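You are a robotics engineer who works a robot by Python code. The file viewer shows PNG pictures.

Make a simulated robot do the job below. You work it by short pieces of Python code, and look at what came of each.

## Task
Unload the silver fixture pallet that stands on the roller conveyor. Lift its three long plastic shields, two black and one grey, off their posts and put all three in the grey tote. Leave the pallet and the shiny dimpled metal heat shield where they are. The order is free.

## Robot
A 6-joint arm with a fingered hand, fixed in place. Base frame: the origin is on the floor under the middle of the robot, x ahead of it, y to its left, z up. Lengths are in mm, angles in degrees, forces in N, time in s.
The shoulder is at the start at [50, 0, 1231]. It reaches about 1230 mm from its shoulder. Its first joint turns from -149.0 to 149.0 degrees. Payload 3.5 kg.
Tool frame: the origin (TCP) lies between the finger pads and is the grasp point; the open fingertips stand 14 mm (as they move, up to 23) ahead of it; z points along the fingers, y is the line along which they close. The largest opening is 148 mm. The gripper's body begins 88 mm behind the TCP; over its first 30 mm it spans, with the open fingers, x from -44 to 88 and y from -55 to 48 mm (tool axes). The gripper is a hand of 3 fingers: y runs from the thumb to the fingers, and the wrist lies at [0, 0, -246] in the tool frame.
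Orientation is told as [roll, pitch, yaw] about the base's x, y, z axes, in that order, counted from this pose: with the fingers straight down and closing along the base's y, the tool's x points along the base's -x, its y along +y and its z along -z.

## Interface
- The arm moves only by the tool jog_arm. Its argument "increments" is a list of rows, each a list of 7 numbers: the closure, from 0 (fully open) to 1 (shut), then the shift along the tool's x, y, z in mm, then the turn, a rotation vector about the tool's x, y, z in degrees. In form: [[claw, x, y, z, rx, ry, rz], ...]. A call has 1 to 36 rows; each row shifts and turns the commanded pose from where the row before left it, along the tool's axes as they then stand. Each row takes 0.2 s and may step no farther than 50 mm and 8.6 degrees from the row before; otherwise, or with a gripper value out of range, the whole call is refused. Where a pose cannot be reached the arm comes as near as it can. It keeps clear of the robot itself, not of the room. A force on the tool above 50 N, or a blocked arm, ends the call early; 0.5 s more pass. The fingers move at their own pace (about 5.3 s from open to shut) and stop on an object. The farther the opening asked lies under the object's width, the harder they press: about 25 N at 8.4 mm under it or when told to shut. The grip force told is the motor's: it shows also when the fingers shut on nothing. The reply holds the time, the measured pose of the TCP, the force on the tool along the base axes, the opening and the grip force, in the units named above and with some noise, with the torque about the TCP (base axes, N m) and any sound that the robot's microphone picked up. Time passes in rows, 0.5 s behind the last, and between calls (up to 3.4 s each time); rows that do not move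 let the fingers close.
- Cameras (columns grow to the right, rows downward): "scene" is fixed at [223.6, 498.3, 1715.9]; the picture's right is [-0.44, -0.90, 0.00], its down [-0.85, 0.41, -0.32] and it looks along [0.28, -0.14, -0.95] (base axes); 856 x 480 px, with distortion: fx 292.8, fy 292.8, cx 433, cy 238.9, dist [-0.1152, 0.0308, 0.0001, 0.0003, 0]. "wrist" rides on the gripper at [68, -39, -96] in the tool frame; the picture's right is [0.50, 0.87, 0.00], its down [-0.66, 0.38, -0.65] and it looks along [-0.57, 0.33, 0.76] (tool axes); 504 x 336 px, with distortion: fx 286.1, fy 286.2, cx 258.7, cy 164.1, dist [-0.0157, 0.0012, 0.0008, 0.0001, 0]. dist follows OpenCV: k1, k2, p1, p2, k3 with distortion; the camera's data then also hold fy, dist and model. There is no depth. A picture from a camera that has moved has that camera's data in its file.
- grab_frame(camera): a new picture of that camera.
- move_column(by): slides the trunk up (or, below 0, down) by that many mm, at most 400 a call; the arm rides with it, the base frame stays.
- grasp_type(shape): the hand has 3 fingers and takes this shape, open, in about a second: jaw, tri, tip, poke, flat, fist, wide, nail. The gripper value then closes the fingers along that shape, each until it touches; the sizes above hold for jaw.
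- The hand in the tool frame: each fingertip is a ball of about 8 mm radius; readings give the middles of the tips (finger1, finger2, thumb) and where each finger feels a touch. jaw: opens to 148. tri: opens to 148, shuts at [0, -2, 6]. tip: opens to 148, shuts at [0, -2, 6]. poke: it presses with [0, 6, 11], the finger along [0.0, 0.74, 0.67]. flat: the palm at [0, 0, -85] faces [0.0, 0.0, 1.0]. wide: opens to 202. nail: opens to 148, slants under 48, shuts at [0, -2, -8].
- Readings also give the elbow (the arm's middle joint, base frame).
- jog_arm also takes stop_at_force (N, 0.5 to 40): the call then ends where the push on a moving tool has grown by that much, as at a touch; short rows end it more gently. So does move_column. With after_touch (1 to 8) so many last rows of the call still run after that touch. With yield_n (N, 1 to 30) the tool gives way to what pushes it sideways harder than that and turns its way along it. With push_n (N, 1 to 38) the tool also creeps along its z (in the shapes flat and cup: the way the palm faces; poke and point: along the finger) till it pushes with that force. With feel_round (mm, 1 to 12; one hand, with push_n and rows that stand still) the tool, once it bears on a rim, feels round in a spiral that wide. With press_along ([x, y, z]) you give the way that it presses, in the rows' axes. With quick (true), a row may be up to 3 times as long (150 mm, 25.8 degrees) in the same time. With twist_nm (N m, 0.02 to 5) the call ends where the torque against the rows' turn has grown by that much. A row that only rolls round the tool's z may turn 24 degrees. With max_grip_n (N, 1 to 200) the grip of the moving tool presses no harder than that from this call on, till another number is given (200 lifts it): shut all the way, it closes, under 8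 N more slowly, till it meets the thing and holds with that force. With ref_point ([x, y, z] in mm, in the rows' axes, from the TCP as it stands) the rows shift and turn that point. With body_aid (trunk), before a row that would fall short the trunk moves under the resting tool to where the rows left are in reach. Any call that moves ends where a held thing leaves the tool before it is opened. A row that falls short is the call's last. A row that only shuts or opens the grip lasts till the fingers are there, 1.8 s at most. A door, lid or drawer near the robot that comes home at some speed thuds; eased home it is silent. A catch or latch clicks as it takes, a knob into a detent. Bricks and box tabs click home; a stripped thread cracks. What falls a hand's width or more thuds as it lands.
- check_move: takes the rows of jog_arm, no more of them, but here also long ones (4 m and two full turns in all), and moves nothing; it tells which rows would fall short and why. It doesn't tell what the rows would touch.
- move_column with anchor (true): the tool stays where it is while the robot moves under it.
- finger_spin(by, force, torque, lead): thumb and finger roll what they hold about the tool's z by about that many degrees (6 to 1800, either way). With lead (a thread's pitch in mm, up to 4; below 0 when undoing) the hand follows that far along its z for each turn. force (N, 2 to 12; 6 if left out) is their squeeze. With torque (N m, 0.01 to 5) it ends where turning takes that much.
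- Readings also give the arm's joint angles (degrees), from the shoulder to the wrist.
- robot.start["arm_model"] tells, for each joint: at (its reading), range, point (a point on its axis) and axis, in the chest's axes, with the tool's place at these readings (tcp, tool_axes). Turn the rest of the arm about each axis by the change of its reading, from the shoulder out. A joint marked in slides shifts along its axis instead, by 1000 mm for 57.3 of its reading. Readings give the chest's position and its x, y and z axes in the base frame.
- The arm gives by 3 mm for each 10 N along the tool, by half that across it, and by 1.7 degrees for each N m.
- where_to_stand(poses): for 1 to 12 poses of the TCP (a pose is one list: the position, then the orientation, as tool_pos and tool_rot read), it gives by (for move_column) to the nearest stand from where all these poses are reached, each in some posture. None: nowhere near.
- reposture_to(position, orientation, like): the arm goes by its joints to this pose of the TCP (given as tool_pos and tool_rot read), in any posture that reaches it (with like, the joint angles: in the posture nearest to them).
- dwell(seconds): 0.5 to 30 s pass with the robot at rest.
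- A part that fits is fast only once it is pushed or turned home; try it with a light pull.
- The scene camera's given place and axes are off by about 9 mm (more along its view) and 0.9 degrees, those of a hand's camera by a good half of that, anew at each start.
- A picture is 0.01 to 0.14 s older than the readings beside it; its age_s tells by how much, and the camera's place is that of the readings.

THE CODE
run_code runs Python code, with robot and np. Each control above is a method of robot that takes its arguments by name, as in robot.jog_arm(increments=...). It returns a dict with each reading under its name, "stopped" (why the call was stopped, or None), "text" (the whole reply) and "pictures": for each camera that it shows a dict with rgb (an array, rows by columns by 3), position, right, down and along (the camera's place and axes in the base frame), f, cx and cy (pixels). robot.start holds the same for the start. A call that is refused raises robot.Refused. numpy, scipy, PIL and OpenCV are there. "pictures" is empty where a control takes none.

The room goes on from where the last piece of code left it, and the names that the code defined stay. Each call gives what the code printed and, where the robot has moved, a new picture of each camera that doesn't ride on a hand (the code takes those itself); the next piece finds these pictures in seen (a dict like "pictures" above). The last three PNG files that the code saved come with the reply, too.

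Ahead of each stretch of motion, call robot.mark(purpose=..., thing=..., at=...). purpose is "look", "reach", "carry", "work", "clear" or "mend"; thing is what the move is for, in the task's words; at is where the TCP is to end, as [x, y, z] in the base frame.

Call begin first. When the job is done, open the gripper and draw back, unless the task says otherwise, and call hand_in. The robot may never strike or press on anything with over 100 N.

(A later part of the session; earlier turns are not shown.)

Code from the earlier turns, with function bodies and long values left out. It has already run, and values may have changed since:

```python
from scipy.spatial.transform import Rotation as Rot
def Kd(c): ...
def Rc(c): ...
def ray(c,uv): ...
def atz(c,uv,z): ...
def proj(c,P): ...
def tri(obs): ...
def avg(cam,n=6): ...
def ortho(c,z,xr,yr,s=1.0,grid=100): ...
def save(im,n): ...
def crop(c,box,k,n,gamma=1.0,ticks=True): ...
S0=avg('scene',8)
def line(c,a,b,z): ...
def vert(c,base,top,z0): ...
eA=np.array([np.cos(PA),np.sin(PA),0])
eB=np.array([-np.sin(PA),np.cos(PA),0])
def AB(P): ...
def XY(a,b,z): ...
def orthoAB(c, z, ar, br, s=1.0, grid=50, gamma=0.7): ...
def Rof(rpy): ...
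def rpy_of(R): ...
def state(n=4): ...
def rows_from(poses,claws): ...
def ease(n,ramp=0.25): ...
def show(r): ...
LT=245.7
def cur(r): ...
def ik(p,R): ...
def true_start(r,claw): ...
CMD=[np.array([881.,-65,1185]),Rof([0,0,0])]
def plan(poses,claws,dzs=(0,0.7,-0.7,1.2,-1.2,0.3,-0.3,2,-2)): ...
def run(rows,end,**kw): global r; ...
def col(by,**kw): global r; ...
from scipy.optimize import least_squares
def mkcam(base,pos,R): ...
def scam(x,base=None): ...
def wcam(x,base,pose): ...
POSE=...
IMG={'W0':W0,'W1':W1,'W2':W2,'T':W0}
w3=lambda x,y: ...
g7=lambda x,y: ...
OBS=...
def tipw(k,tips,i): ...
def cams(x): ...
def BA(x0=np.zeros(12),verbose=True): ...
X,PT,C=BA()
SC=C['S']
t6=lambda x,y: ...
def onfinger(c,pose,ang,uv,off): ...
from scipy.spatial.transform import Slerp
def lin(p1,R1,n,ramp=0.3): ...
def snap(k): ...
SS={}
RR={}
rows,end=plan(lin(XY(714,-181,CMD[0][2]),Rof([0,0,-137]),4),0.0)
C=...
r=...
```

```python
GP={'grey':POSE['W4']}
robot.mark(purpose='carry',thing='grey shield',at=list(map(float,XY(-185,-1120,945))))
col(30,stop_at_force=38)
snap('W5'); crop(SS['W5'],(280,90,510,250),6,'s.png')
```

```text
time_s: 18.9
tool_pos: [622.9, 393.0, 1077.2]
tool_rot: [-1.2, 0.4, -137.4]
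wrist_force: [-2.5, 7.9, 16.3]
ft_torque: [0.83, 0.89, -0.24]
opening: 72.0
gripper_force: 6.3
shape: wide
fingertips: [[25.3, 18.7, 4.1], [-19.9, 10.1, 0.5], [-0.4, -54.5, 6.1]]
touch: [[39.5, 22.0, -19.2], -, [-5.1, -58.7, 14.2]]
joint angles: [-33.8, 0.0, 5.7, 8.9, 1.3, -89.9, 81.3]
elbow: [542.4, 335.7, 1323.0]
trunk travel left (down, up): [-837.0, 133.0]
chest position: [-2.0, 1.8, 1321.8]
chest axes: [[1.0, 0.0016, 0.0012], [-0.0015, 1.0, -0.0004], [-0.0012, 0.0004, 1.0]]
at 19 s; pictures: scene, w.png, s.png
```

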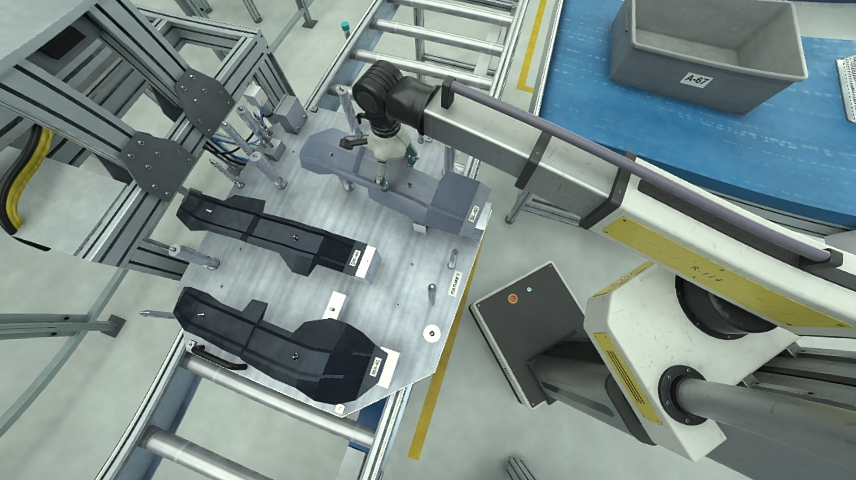

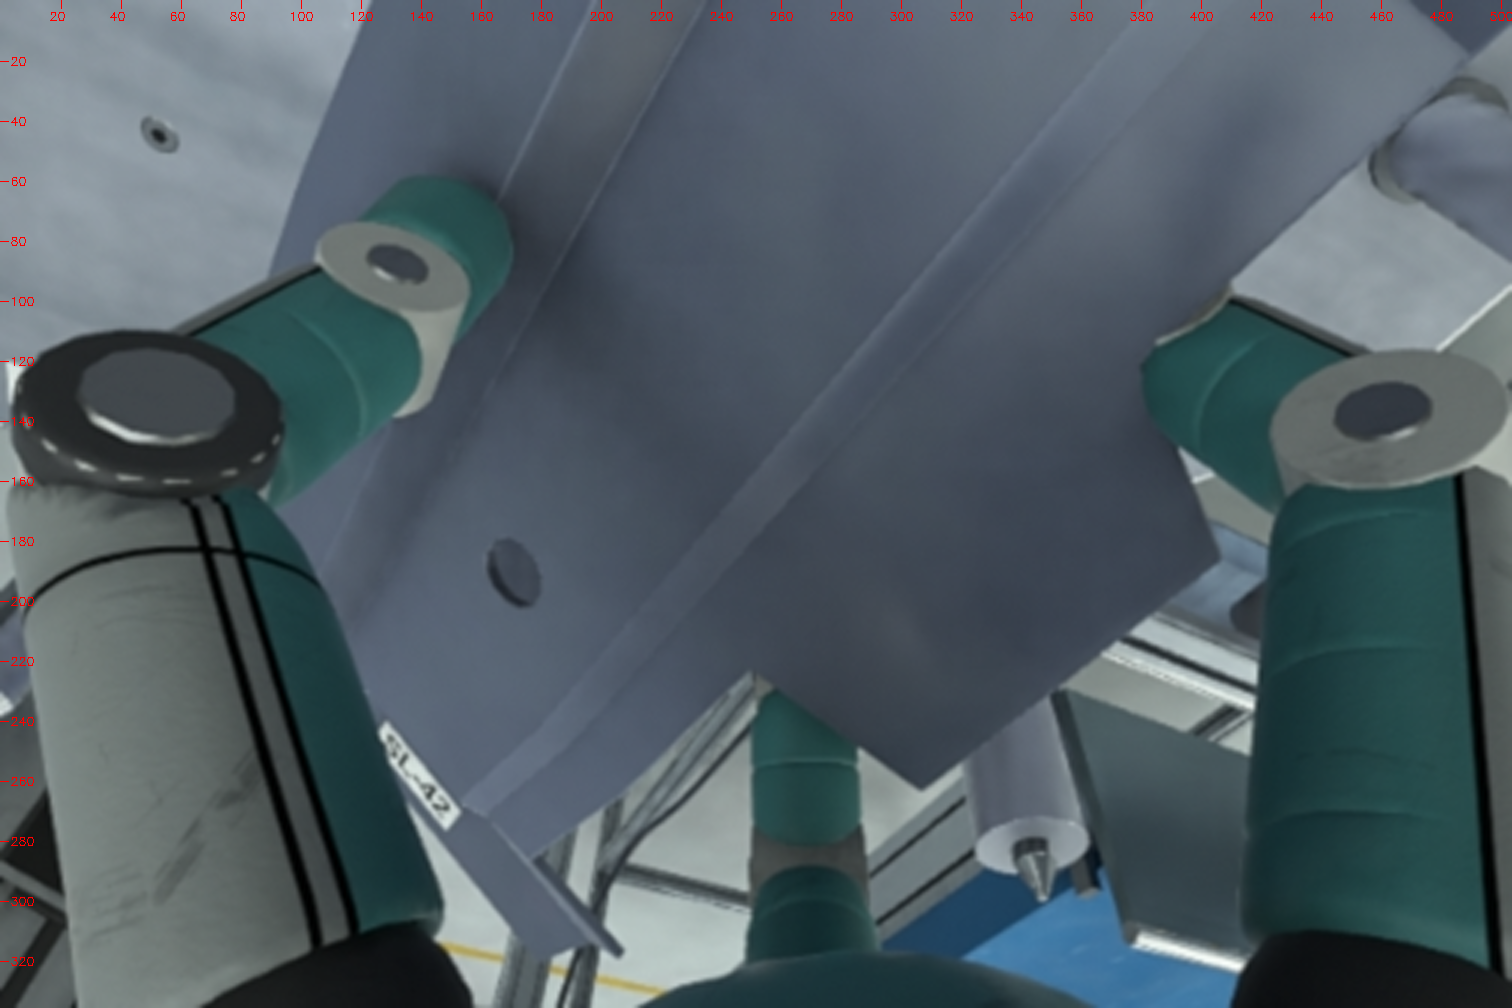

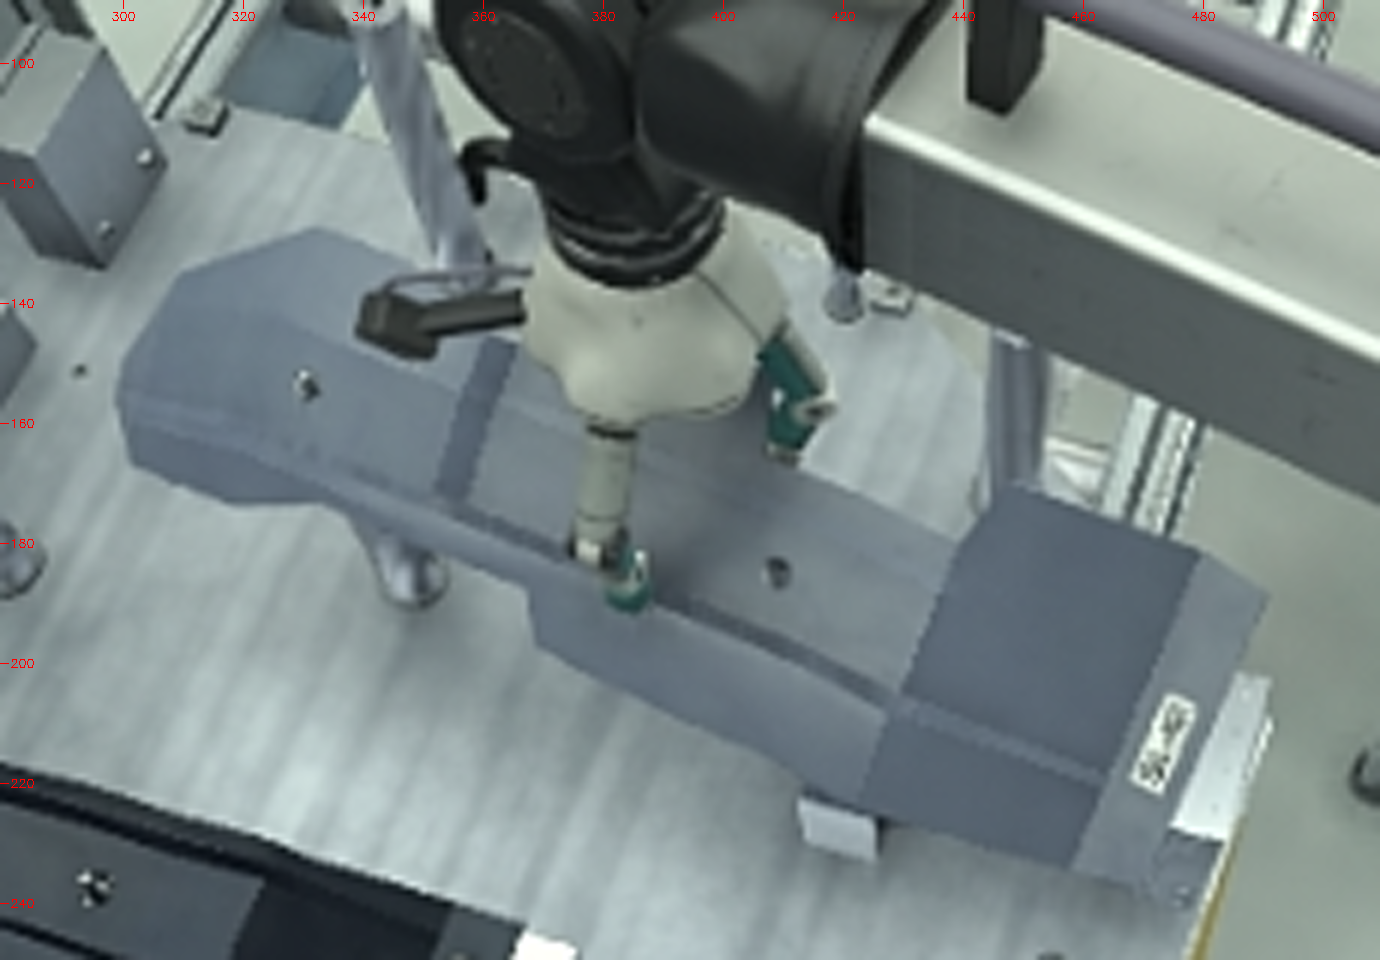

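```python
r=robot.dwell(seconds=0.5); print(r['text'])
snap('W5'); POSE['W5']=cur(r)
OBS['g_tabroot_far'].append(('W3',w3(1138,191))); OBS['g_tab_far'].append(('W3',w3(1197,298))); OBS['g_tab_near'].append(('W3',w3(1012,512))); OBS['g_tabroot_near'].append(('W3',w3(867,491)))
OBS['g_hole'].append(('W3',w3(641,508))); OBS['g_spike'].append(('W3',w3(770,719))); OBS['g_end-'].append(('W3',w3(637,760))); OBS['g_bend+'].append(('W3',w3(220,587))); OBS['g_bend-'].append(('W3',w3(690,695)))
OBS['screw'].append(('W3',w3(144,97))); OBS['blk'].append(('W3',w3(1282,406))); OBS['pintip'].append(('W3',w3(1448,497))); OBS['post_near'].append(('W3',w3(1004,787))); OBS['floorL'].append(('W3',w3(1455,503)))
OBS['g_tabroot_near'].append(('W4',w3(890,653))); OBS['g_tab_near'].append(('W4',w3(1066,673))); OBS['post_near'].append(('W4',w3(1042,935)))
OBS['g_pin']=[('W2',w3(651,448)),('W3',w3(635,547)),('W4',w3(606,735))]
X,PT,C=BA(X)
crop(SS['W5'],(280,90,510,250),6,'s.png')
```

```text
time_s: 19.4
tool_pos: [625.6, 392.1, 1075.9]
tool_rot: [-1.6, 0.2, -137.5]
wrist_force: [-1.9, 7.6, 11.5]
mean force: [-2.87, 8.76, 13.55]
ft_torque: [0.62, 0.54, -0.23]
opening: 75.7
gripper_force: 1.8
shape: wide
fingertips: [[31.4, 17.6, 4.2], [-31.2, 17.6, 4.6], [-0.1, -55.4, 6.7]]
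touch: [-, -, [-3.9, -59.0, 12.9]]
joint angles: [-33.6, 0.0, 5.7, 9.0, 1.7, -90.1, 81.2]
elbow: [545.8, 329.9, 1324.3]
trunk travel left (down, up): [-837.0, 133.0]
chest position: [-1.6, 1.8, 1321.5]
chest axes: [[1.0, 0.0007, 0.0009], [-0.0007, 1.0, -0.0004], [-0.0009, 0.0004, 1.0]]
x [  6.81  -8.34 -13.44  -0.53   0.09  -1.28  -1.34  -4.09  -6.13  -0.
  -0.22   0.35] sd [2.44 2.79 3.8  0.17 0.18 0.2  0.98 1.04 1.25 0.14 0.14 0.19]
g_fl_in [ 762.8 -127.7 1068.1] [[0.0, 0.0], [-0.0, 0.0]]
g_fl_out [ 752.8 -105.9 1063.2] [[-0.1, -0.3], [0.2, -0.2]]
g_tabroot_far [ 760.6 -220.1 1050.9] [[-0.1, -0.1], [-0.2, 0.7], [0.4, 0.3]]
g_tab_far [ 750.7 -241.9 1053. ] [[-0.4, -0.6], [0.1, 0.2], [0.4, 0.3]]
g_tab_near [ 693.3 -244.6 1052. ] [[0.6, -0.6], [0.0, -0.2], [0.7, -0.0], [-1.1, 0.3]]
g_tabroot_near [ 684.7 -212.7 1052.7] [[0.2, -0.1], [-0.0, 0.3], [0.8, -0.1], [-0.5, 0.2]]
g_hole [ 663.8 -169.6 1059.1] [[-0.2, -0.1], [-0.0, 0.0], [0.2, 0.1]]
g_spike [ 587.1 -237.8 1042.8] [[0.0, 1.0], [-0.2, 0.9], [0.6, 0.0]]
g_end- [ 480.4 -229.5 1000.3] [[-0.1, -0.2], [0.0, -0.0], [0.1, 0.1]]
g_bend+ [ 601.   -93.2 1060.8] [[-1.3, 2.7], [-0.4, 0.1], [0.8, -0.6]]
g_bend- [ 599.6 -206.9 1051.7] [[-0.9, 0.3], [0.1, -0.5], [0.1, -0.7]]
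g_step_lo [ 800.9 -217.4 1059.8] [[-0.1, -0.1], [0.1, -0.1]]
g_step_hi [ 812.3 -218.6 1067.3] [[-0.0, -0.0], [0.0, -0.0]]
screw [618.1   3.4 903.1] [[-0.3, -0.3], [0.3, -0.2], [0.1, -0.1]]
blk [ 697.8 -407.4  913.8] [[0.0, 0.0], [-0.2, 0.0], [-0.1, -0.2], [-0.0, 0.2]]
pintip [ 722.4 -399.5  997.1] [[-0.3, -0.3], [0.0, -0.3], [-0.0, 0.0]]
post_near [ 604.4 -307.4 1055.5] [[0.6, -1.0], [0.1, -0.4], [0.4, -0.5], [-1.2, 0.6]]
tall2 [ 796.6 -360.3 1090.7] [[-0.2, -0.1], [-0.0, -0.2]]
plate_top [ 391.2 -571.8  953.9] [[0.6, 0.4], [-0.0, 0.3]]
plate_bot [ 385.1 -577.6  762.3] [[0.1, 0.1], [-0.0, 0.1]]
tote_c [ 105.6 -937.6  881.3] [[0.4, 0.2], [0.0, 0.1]]
floorL [  408.4 -1750.3    -0. ] [[-0.6, 0.0], [0.0, -0.1], [0.4, -0.2]]
blk2 [1122.7 -419.1  911.2] [[0.0, 0.0], [-0.0, 0.1]]
lamp [1215.9 -888.9  892.6] [[0.0, 0.1], [-0.1, 0.2]]
g_pin [ 662.6 -170.4 1068.8] [[-0.1, 0.4], [0.7, -0.3], [-0.5, 0.0]]
[[0.7, -0.9], [-0.4, 0.4], [-0.1, -0.3], [0.4, 0.0], [-0.2, 0.1], [-0.2, 0.2], [0.2, -1.0], [0.0, 0.1], [2.2, -2.8], [-3.2, 0.7], [-2.3, 1.3]]
at 19 s; pictures: scene, w.png, s.png
```

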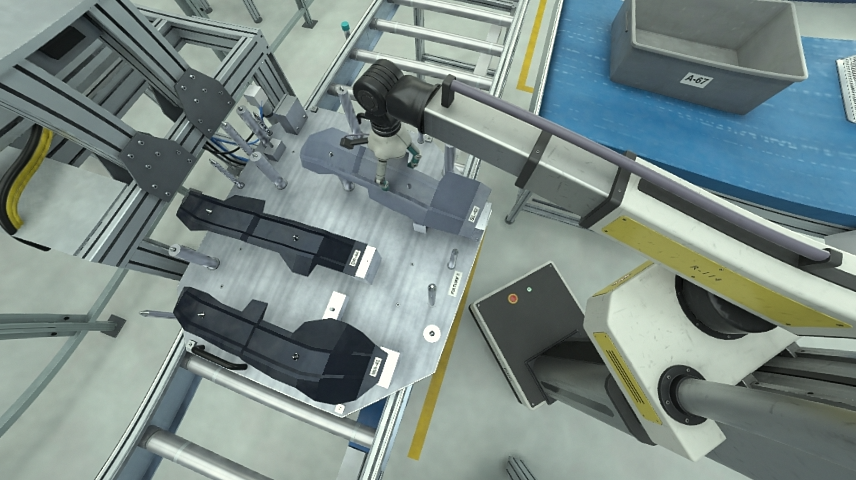

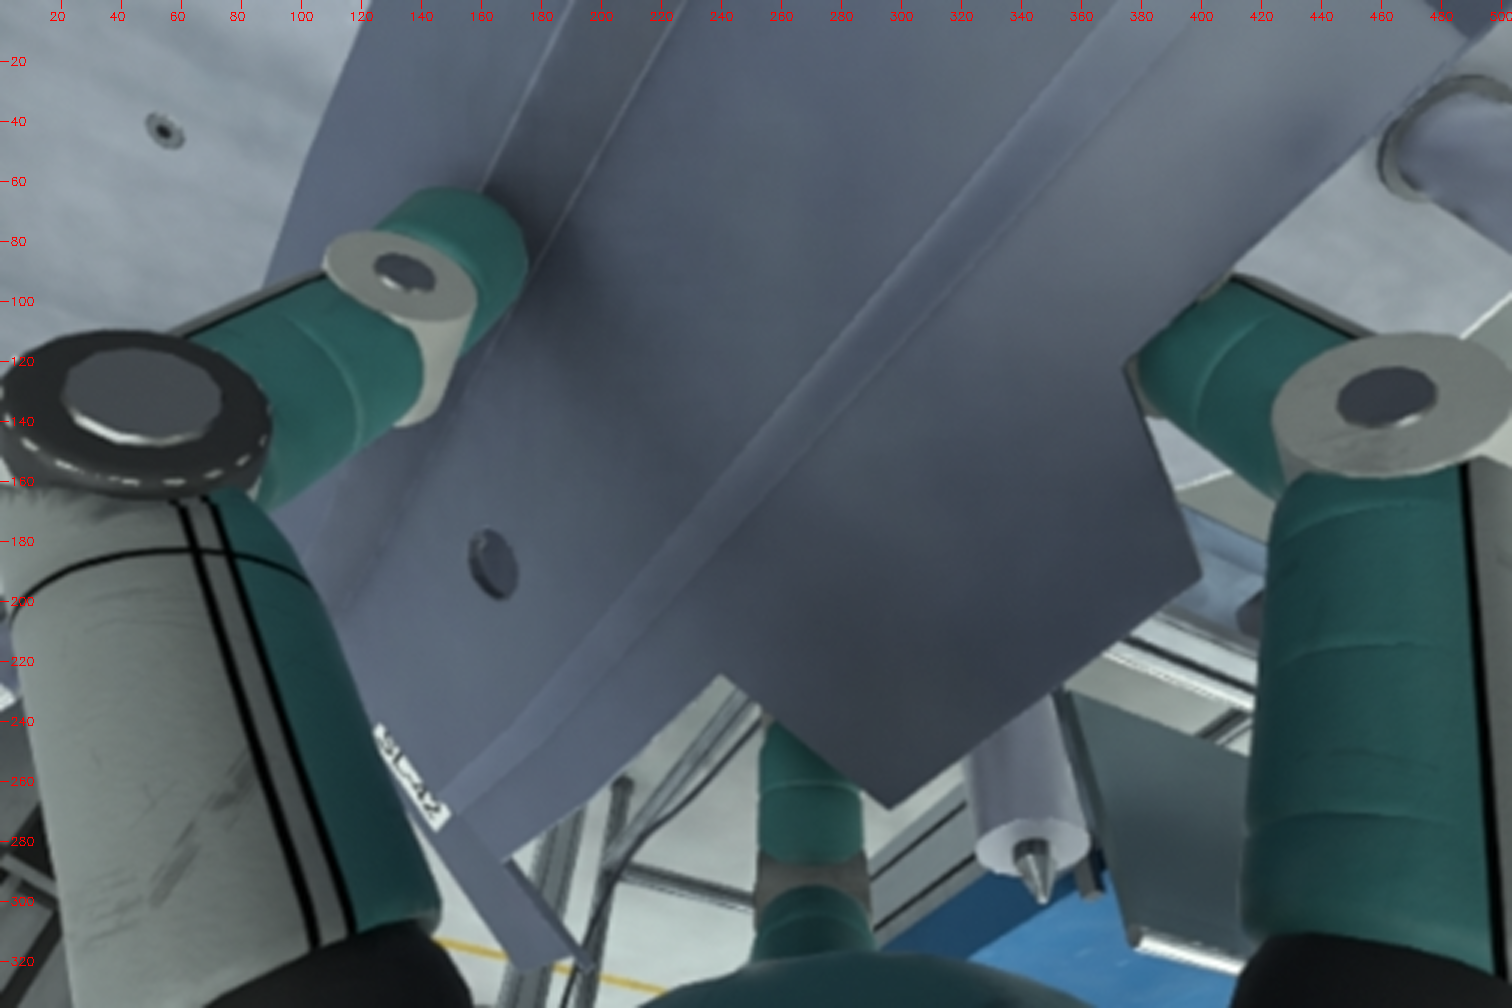

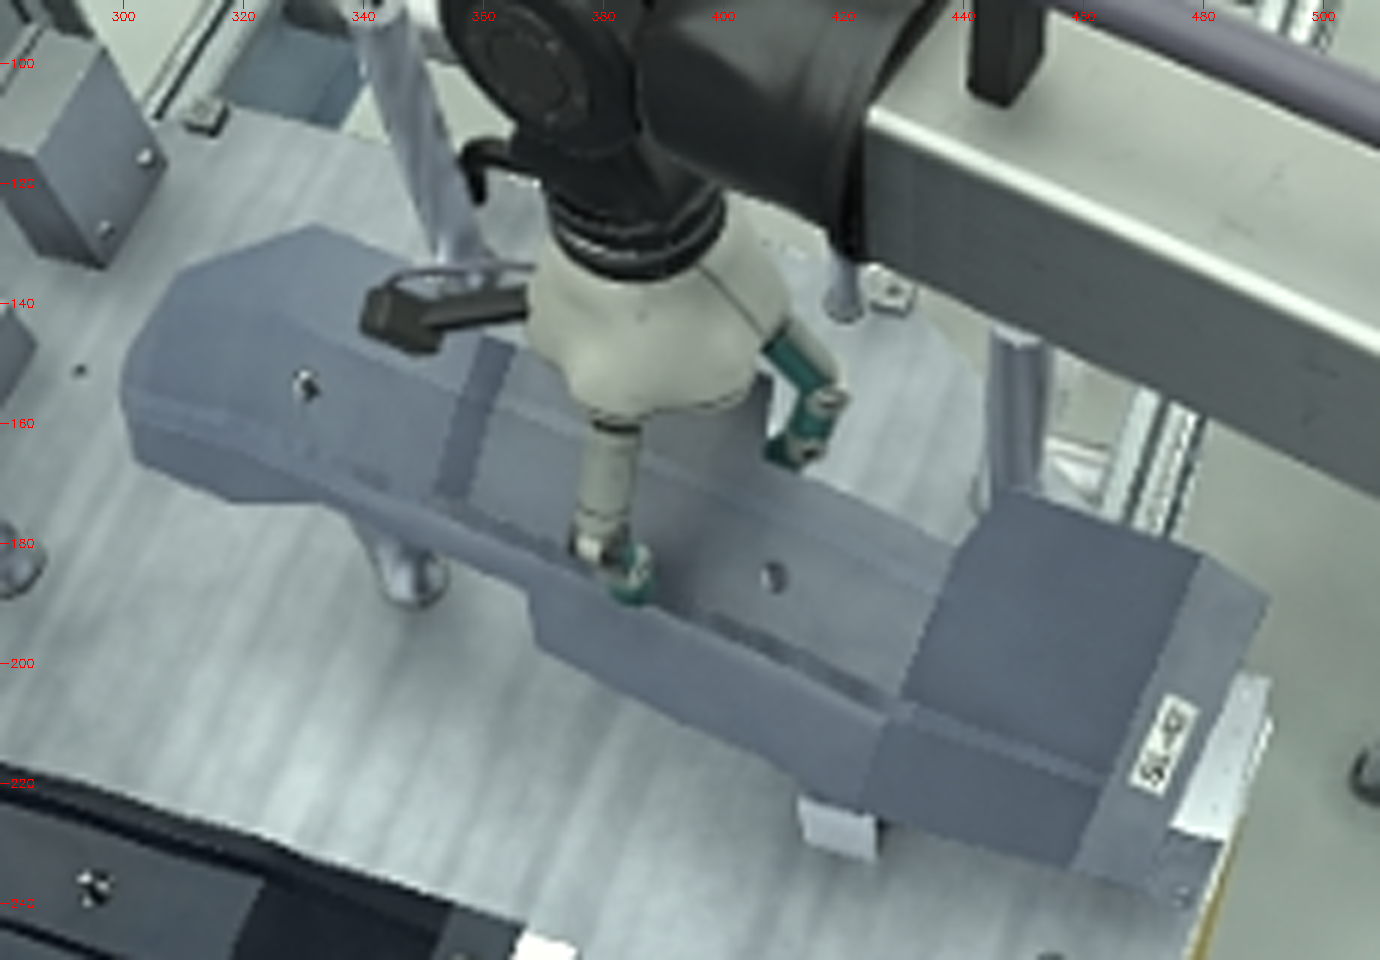

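```python
s6=lambda x,y:(280+x/6-.5,90+y/6-.5)
SC=C['S']
GM={k:v for k,v in PT.items() if k.startswith('g_')}
GM['g_hole2']=atz(SC,g7(368,315),1066)
def fitpose(M,obs,ref,x0=np.zeros(6)):
    def f(v):
        R=Rot.from_rotvec(v[3:],degrees=True).as_matrix()
        return np.concatenate([(proj(c,ref+v[:3]+R@(M[n]-ref))[0]-uv)/s for n,c,uv,s in obs])
    s=least_squares(f,x0,loss='soft_l1'); v=s.x; R=Rot.from_rotvec(v[3:],degrees=True).as_matrix()
    print('shift',AB(v[:3]).round(1),'rot(a,b,z)',AB(v[3:]).round(1),'res',s.fun.round(1))
    return lambda P: ref+v[:3]+R@(P-ref)
W=C['W5']
obs=[('g_hole',W,w3(494,565),3),('g_tab_far',W,w3(1202,577),3),('g_tab_near',W,w3(891,809),3),('g_tabroot_near',W,w3(722,674),3),('g_tabroot_far',W,w3(1123,368),3),('g_step_lo',W,w3(1468,38),3),('g_spike',W,w3(588,972),3),('g_end-',W,w3(515,970),3),('g_bend-',W,w3(500,862),3),
('g_fl_out',SC,s6(535,645),.7),('g_fl_in',SC,s6(527,592),.7),('g_hole',SC,s6(774,577),.7),('g_hole2',SC,s6(308,388),.7),('g_end-',SC,s6(1270,596),.7),('g_bend+',SC,s6(860,803),.7)]
F=fitpose(GM,obs,GM['g_hole'])
for n in GM: print(n,AB(GM[n]).round(1),AB(F(GM[n])).round(1))
p,R=cur(r); print([AB(p+R@np.array(t)).round(1) for t in r['fingertips']])
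crop(SS['W5'],(400,160,510,260),12,'s.png');crop(S0,(400,160,510,260),12,'s0.png')
```

```text
shift [ 0.7 28.8 12.9] rot(a,b,z) [-37.5   4.   -7.5] res [-0.3  0.  -0.7 -0.1  0.5  0.4  0.6  0.5  0.5  1.  -1.1 -1.1  0.4  0.2
  0.7  0.4  0.3 -0.1  0.8  0.  -0.3 -0.6 -0.1  0.7  0.4 -1.6 -0.5 -0.2
 -1.9  1.6]
g_fl_in [ 762.8 -127.7 1068.1] [ 767.6 -116.8 1051.3]
g_fl_out [ 752.8 -105.9 1063.2] [ 759.4 -101.2 1034.3]
g_tabroot_far [ 760.6 -220.1 1050.9] [ 754.3 -199.3 1094.2]
g_tab_far [ 750.7 -241.9 1053. ] [ 742.6 -213.8 1109.4]
g_tab_near [ 693.3 -244.6 1052. ] [ 685.4 -208.2 1111.6]
g_tabroot_near [ 684.7 -212.7 1052.7] [ 680.2 -181.5 1092.8]
g_hole [ 663.8 -169.6 1059.1] [ 664.5 -140.8 1072. ]
g_spike [ 587.1 -237.8 1042.8] [ 580.1 -193.2 1102.6]
g_end- [ 480.4 -229.5 1000.3] [ 470.9 -197.  1066.3]
g_bend+ [ 601.   -93.2 1060.8] [ 610.3  -70.8 1028.1]
g_bend- [ 599.6 -206.9 1051.7] [ 596.5 -165.4 1090.4]
g_step_lo [ 800.9 -217.4 1059.8] [ 795.4 -197.7 1098.7]
g_step_hi [ 812.3 -218.6 1067.3] [ 807.4 -195.7 1105.1]
g_pin [ 662.6 -170.4 1068.8] [ 664.3 -135.4 1080.2]
g_hole2 [ 886.4 -175.2 1066. ] [ 884.9 -173.1 1075.8]
[array([ 746.9, -197. , 1071.3]), array([ 684.4, -193.2, 1070.7]), array([ 719.9, -122.2, 1070.7])]
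at 19 s; pictures: s.png, s0.png
```

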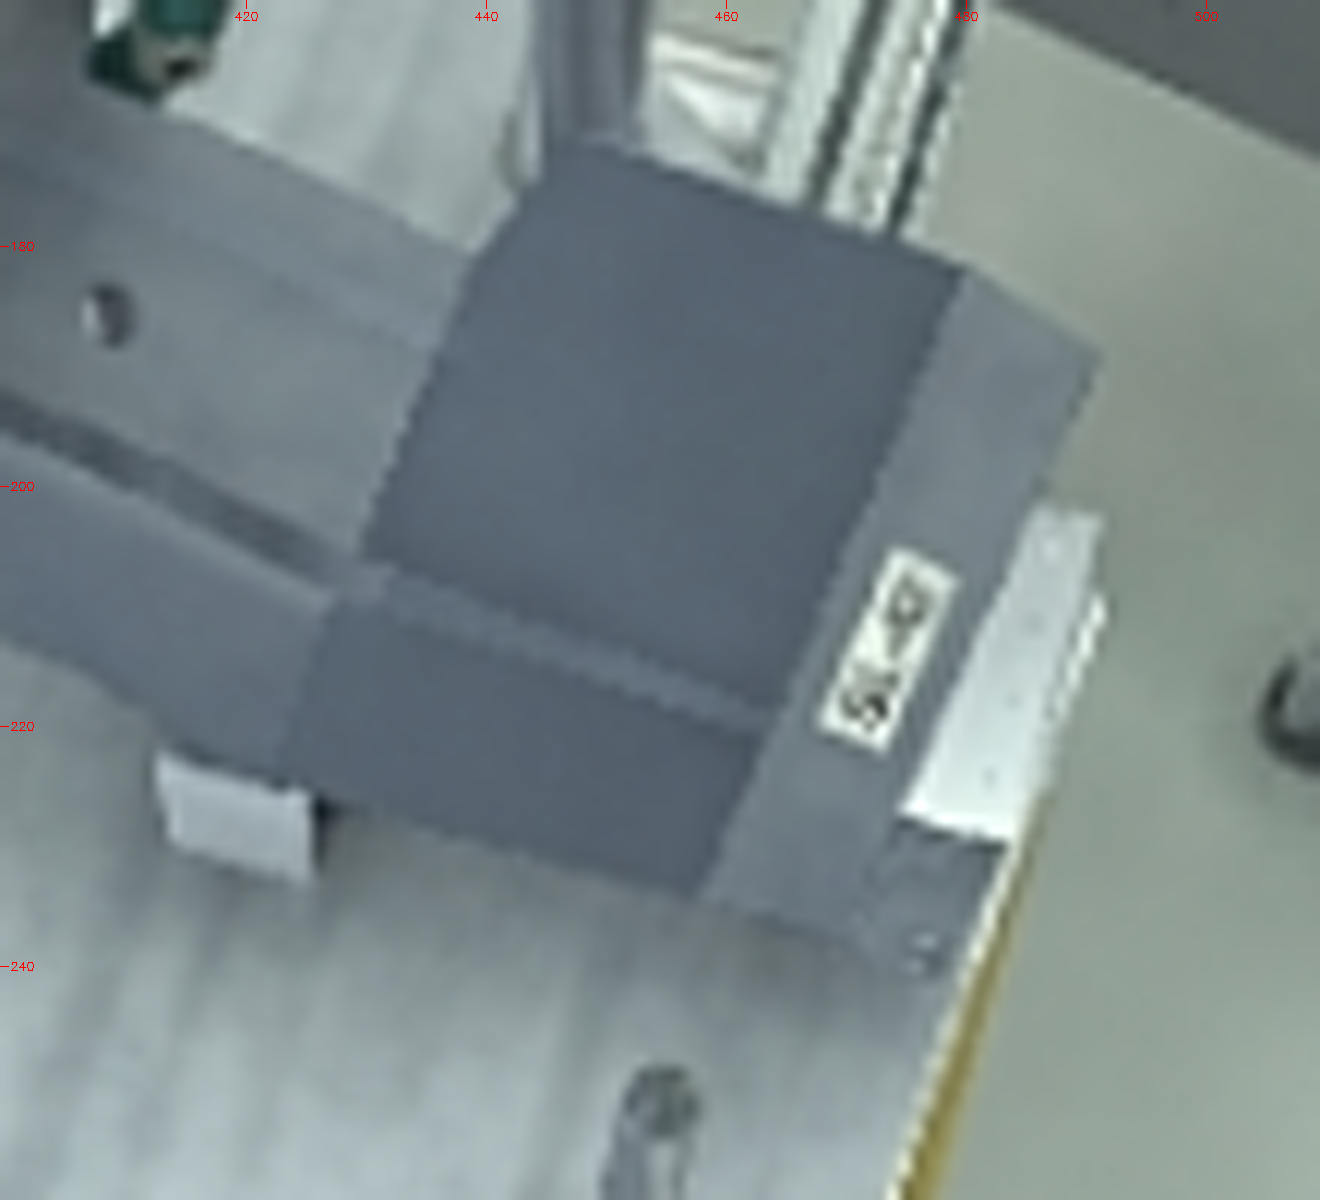

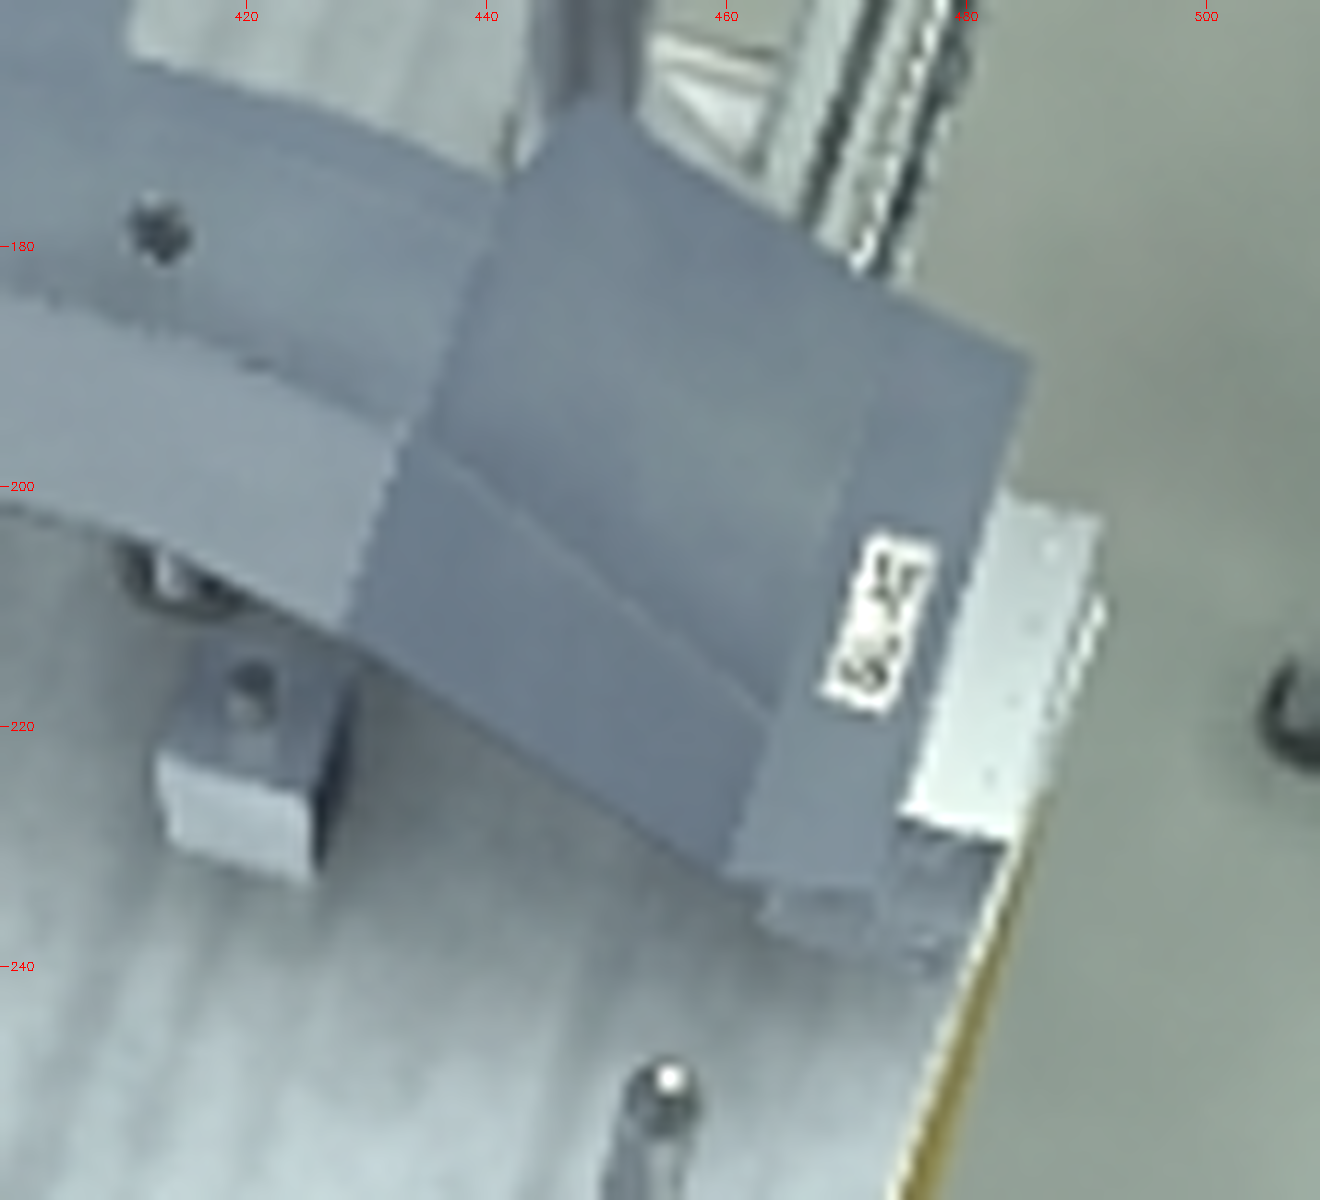

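```python
T=C['T'];PZ=POSE['T']
fl=lambda L:[tuple(map(float,x)) for x in L]
print('W0 thumb',fl([onfinger(T,PZ,-90,uv,o) for uv,o in[((58,131),11),((70,60.5),9.5)]]))
print('W4 thumb',fl([onfinger(T,PZ,-90,uv,o) for uv,o in[(w3(80,398),11),(w3(129,171),9.5)]]))
print('W5 thumb',fl([onfinger(T,PZ,-90,uv,o) for uv,o in[(w3(142,396),11),(w3(404,272),9.5)]]))
print('W4 f1',fl([onfinger(T,PZ,33,uv,o) for uv,o in[(w3(1452,416),10),(w3(1335,245),9)]]))
print('W5 f1',fl([onfinger(T,PZ,30,uv,o) for uv,o in[(w3(1386,397),10)]]))
print('W5 f2 scene',fl([onfinger(SC,POSE['W5'],150,uv,o) for uv,o in[(s6(827,404),10),(s6(808,453),9),(s6(780,449),0)]]))
crop(SS['W5'],(365,130,435,200),16,'s.png',0.8);crop(SS['W4'],(365,140,435,215),16,'s0.png',0.8)
```

```text
W0 thumb [(65.4, -47.5), (77.2, -16.3)]
W4 thumb [(69.9, -51.2), (82.8, -20.3)]
W5 thumb [(67.0, -48.9), (57.5, -16.6)]
W4 f1 [(63.0, -44.4), (67.4, -14.4)]
W5 f1 [(59.4, -42.9)]
W5 f2 scene [(60.2, -44.4), (51.7, -11.4), (41.0, -3.7)]
at 19 s; pictures: s.png, s0.png
```

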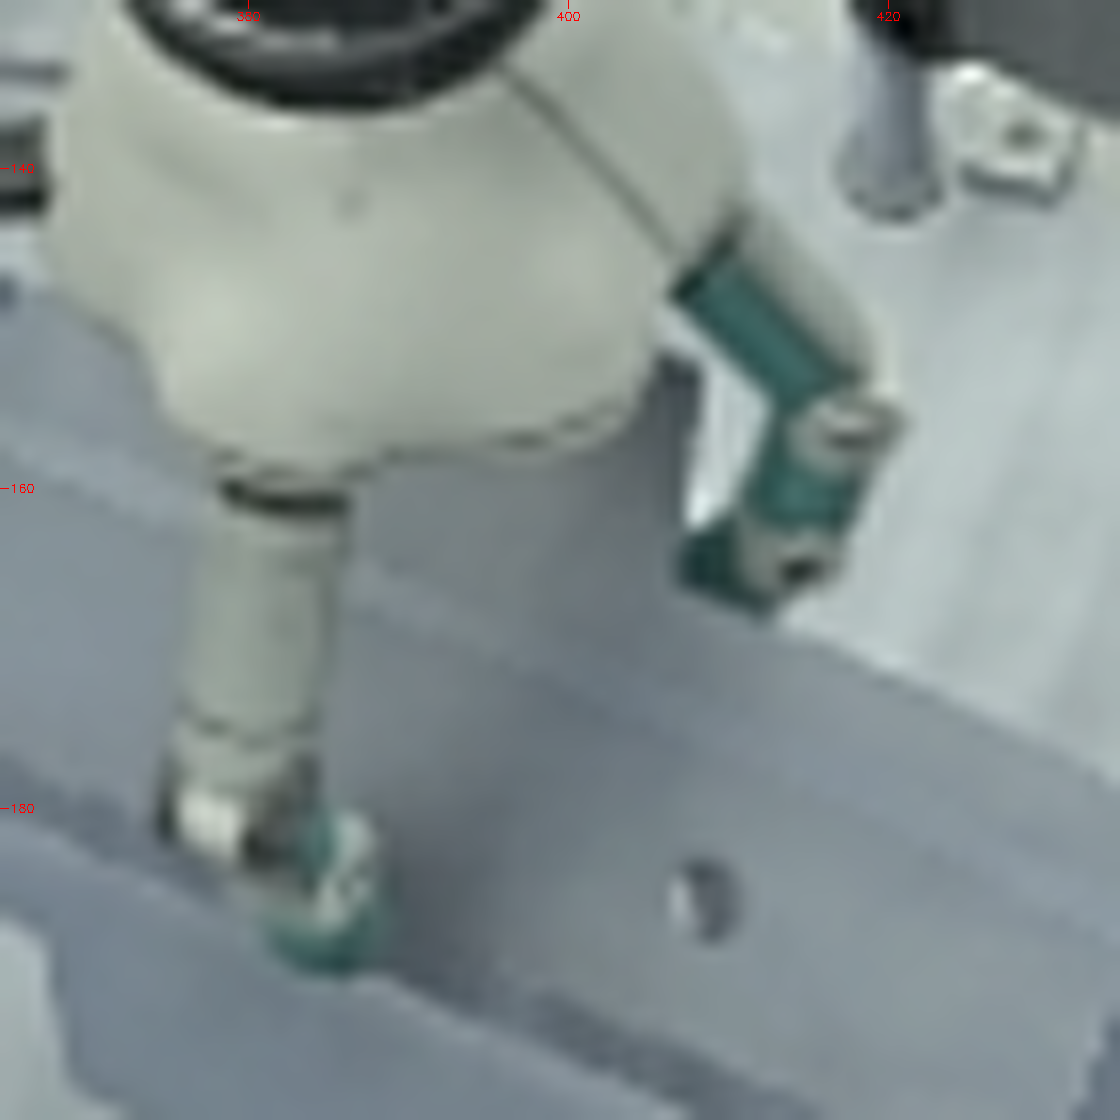

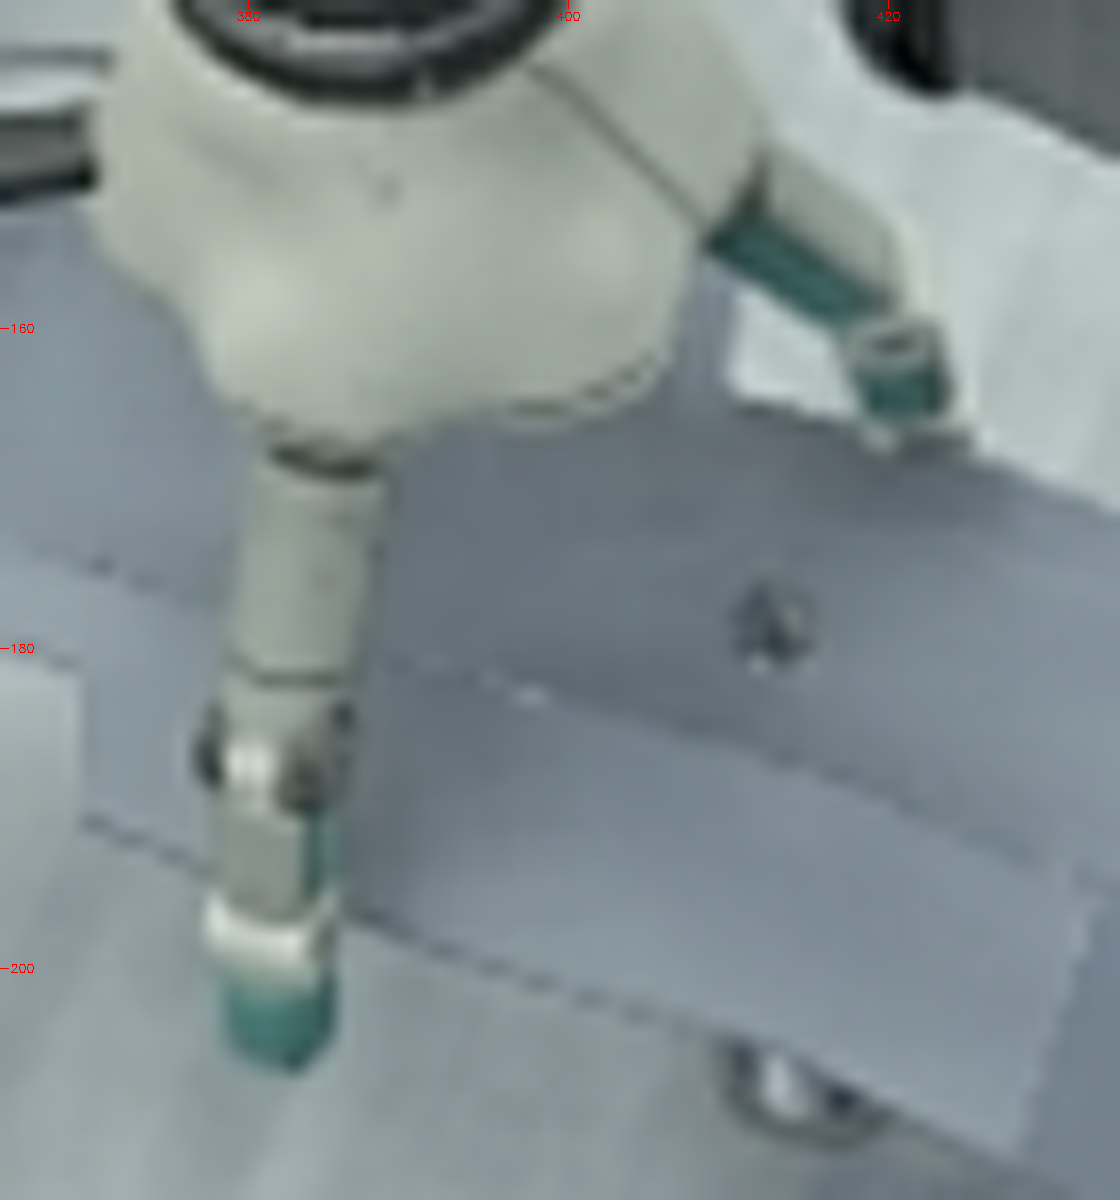

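```python
tgt=CMD[0]-24*eB-2*eA
robot.mark(purpose='mend',thing='grey shield',at=list(map(float,tgt)))
print(true_start(r,0.45)[0],CMD[0])
rows,end=plan(lin(tgt,CMD[1],10),0.45)
if rows:
    run(rows,end,stop_at_force=22)
    snap('W6'); POSE['W6']=cur(r); crop(SS['W6'],(280,90,510,250),6,'s.png')
```

```text
[ 626.73920219  388.05724694 1075.83333333] [ 626.18658037  387.87545239 1074.5       ]
dz 0 rows 10 max step 3.1 0.0
time_s: 20.2
tool_pos: [627.1, 388.4, 1075.3]
tool_rot: [-0.5, 0.0, -137.3]
wrist_force: [-0.1, 0.9, 1.0]
ft_torque: [0.06, 0.1, -0.03]
opening: 105.0
gripper_force: 0.1
shape: wide
fingertips: [[52.9, 30.9, 6.6], [-53.4, 30.5, 5.4], [0.6, -63.4, 5.8]]
touch: [-, -, [-4.7, -68.4, 13.7]]
joint angles: [-33.8, 0.0, 5.7, 8.9, 0.5, -90.1, 81.0]
elbow: [546.0, 330.6, 1322.6]
joints allow a turn about the tool's z of: [90.0, -250.0]
trunk travel left (down, up): [-836.0, 134.0]
chest position: [-0.3, 0.2, 1320.6]
chest axes: [[1.0, -0.0009, 0.0001], [0.0009, 1.0, -0.0001], [-0.0001, 0.0001, 1.0]]
stopped in row 1: the held thing left the tool; the commanded pose is now the measured one
at 20 s; pictures: scene, w.png, s.png
```

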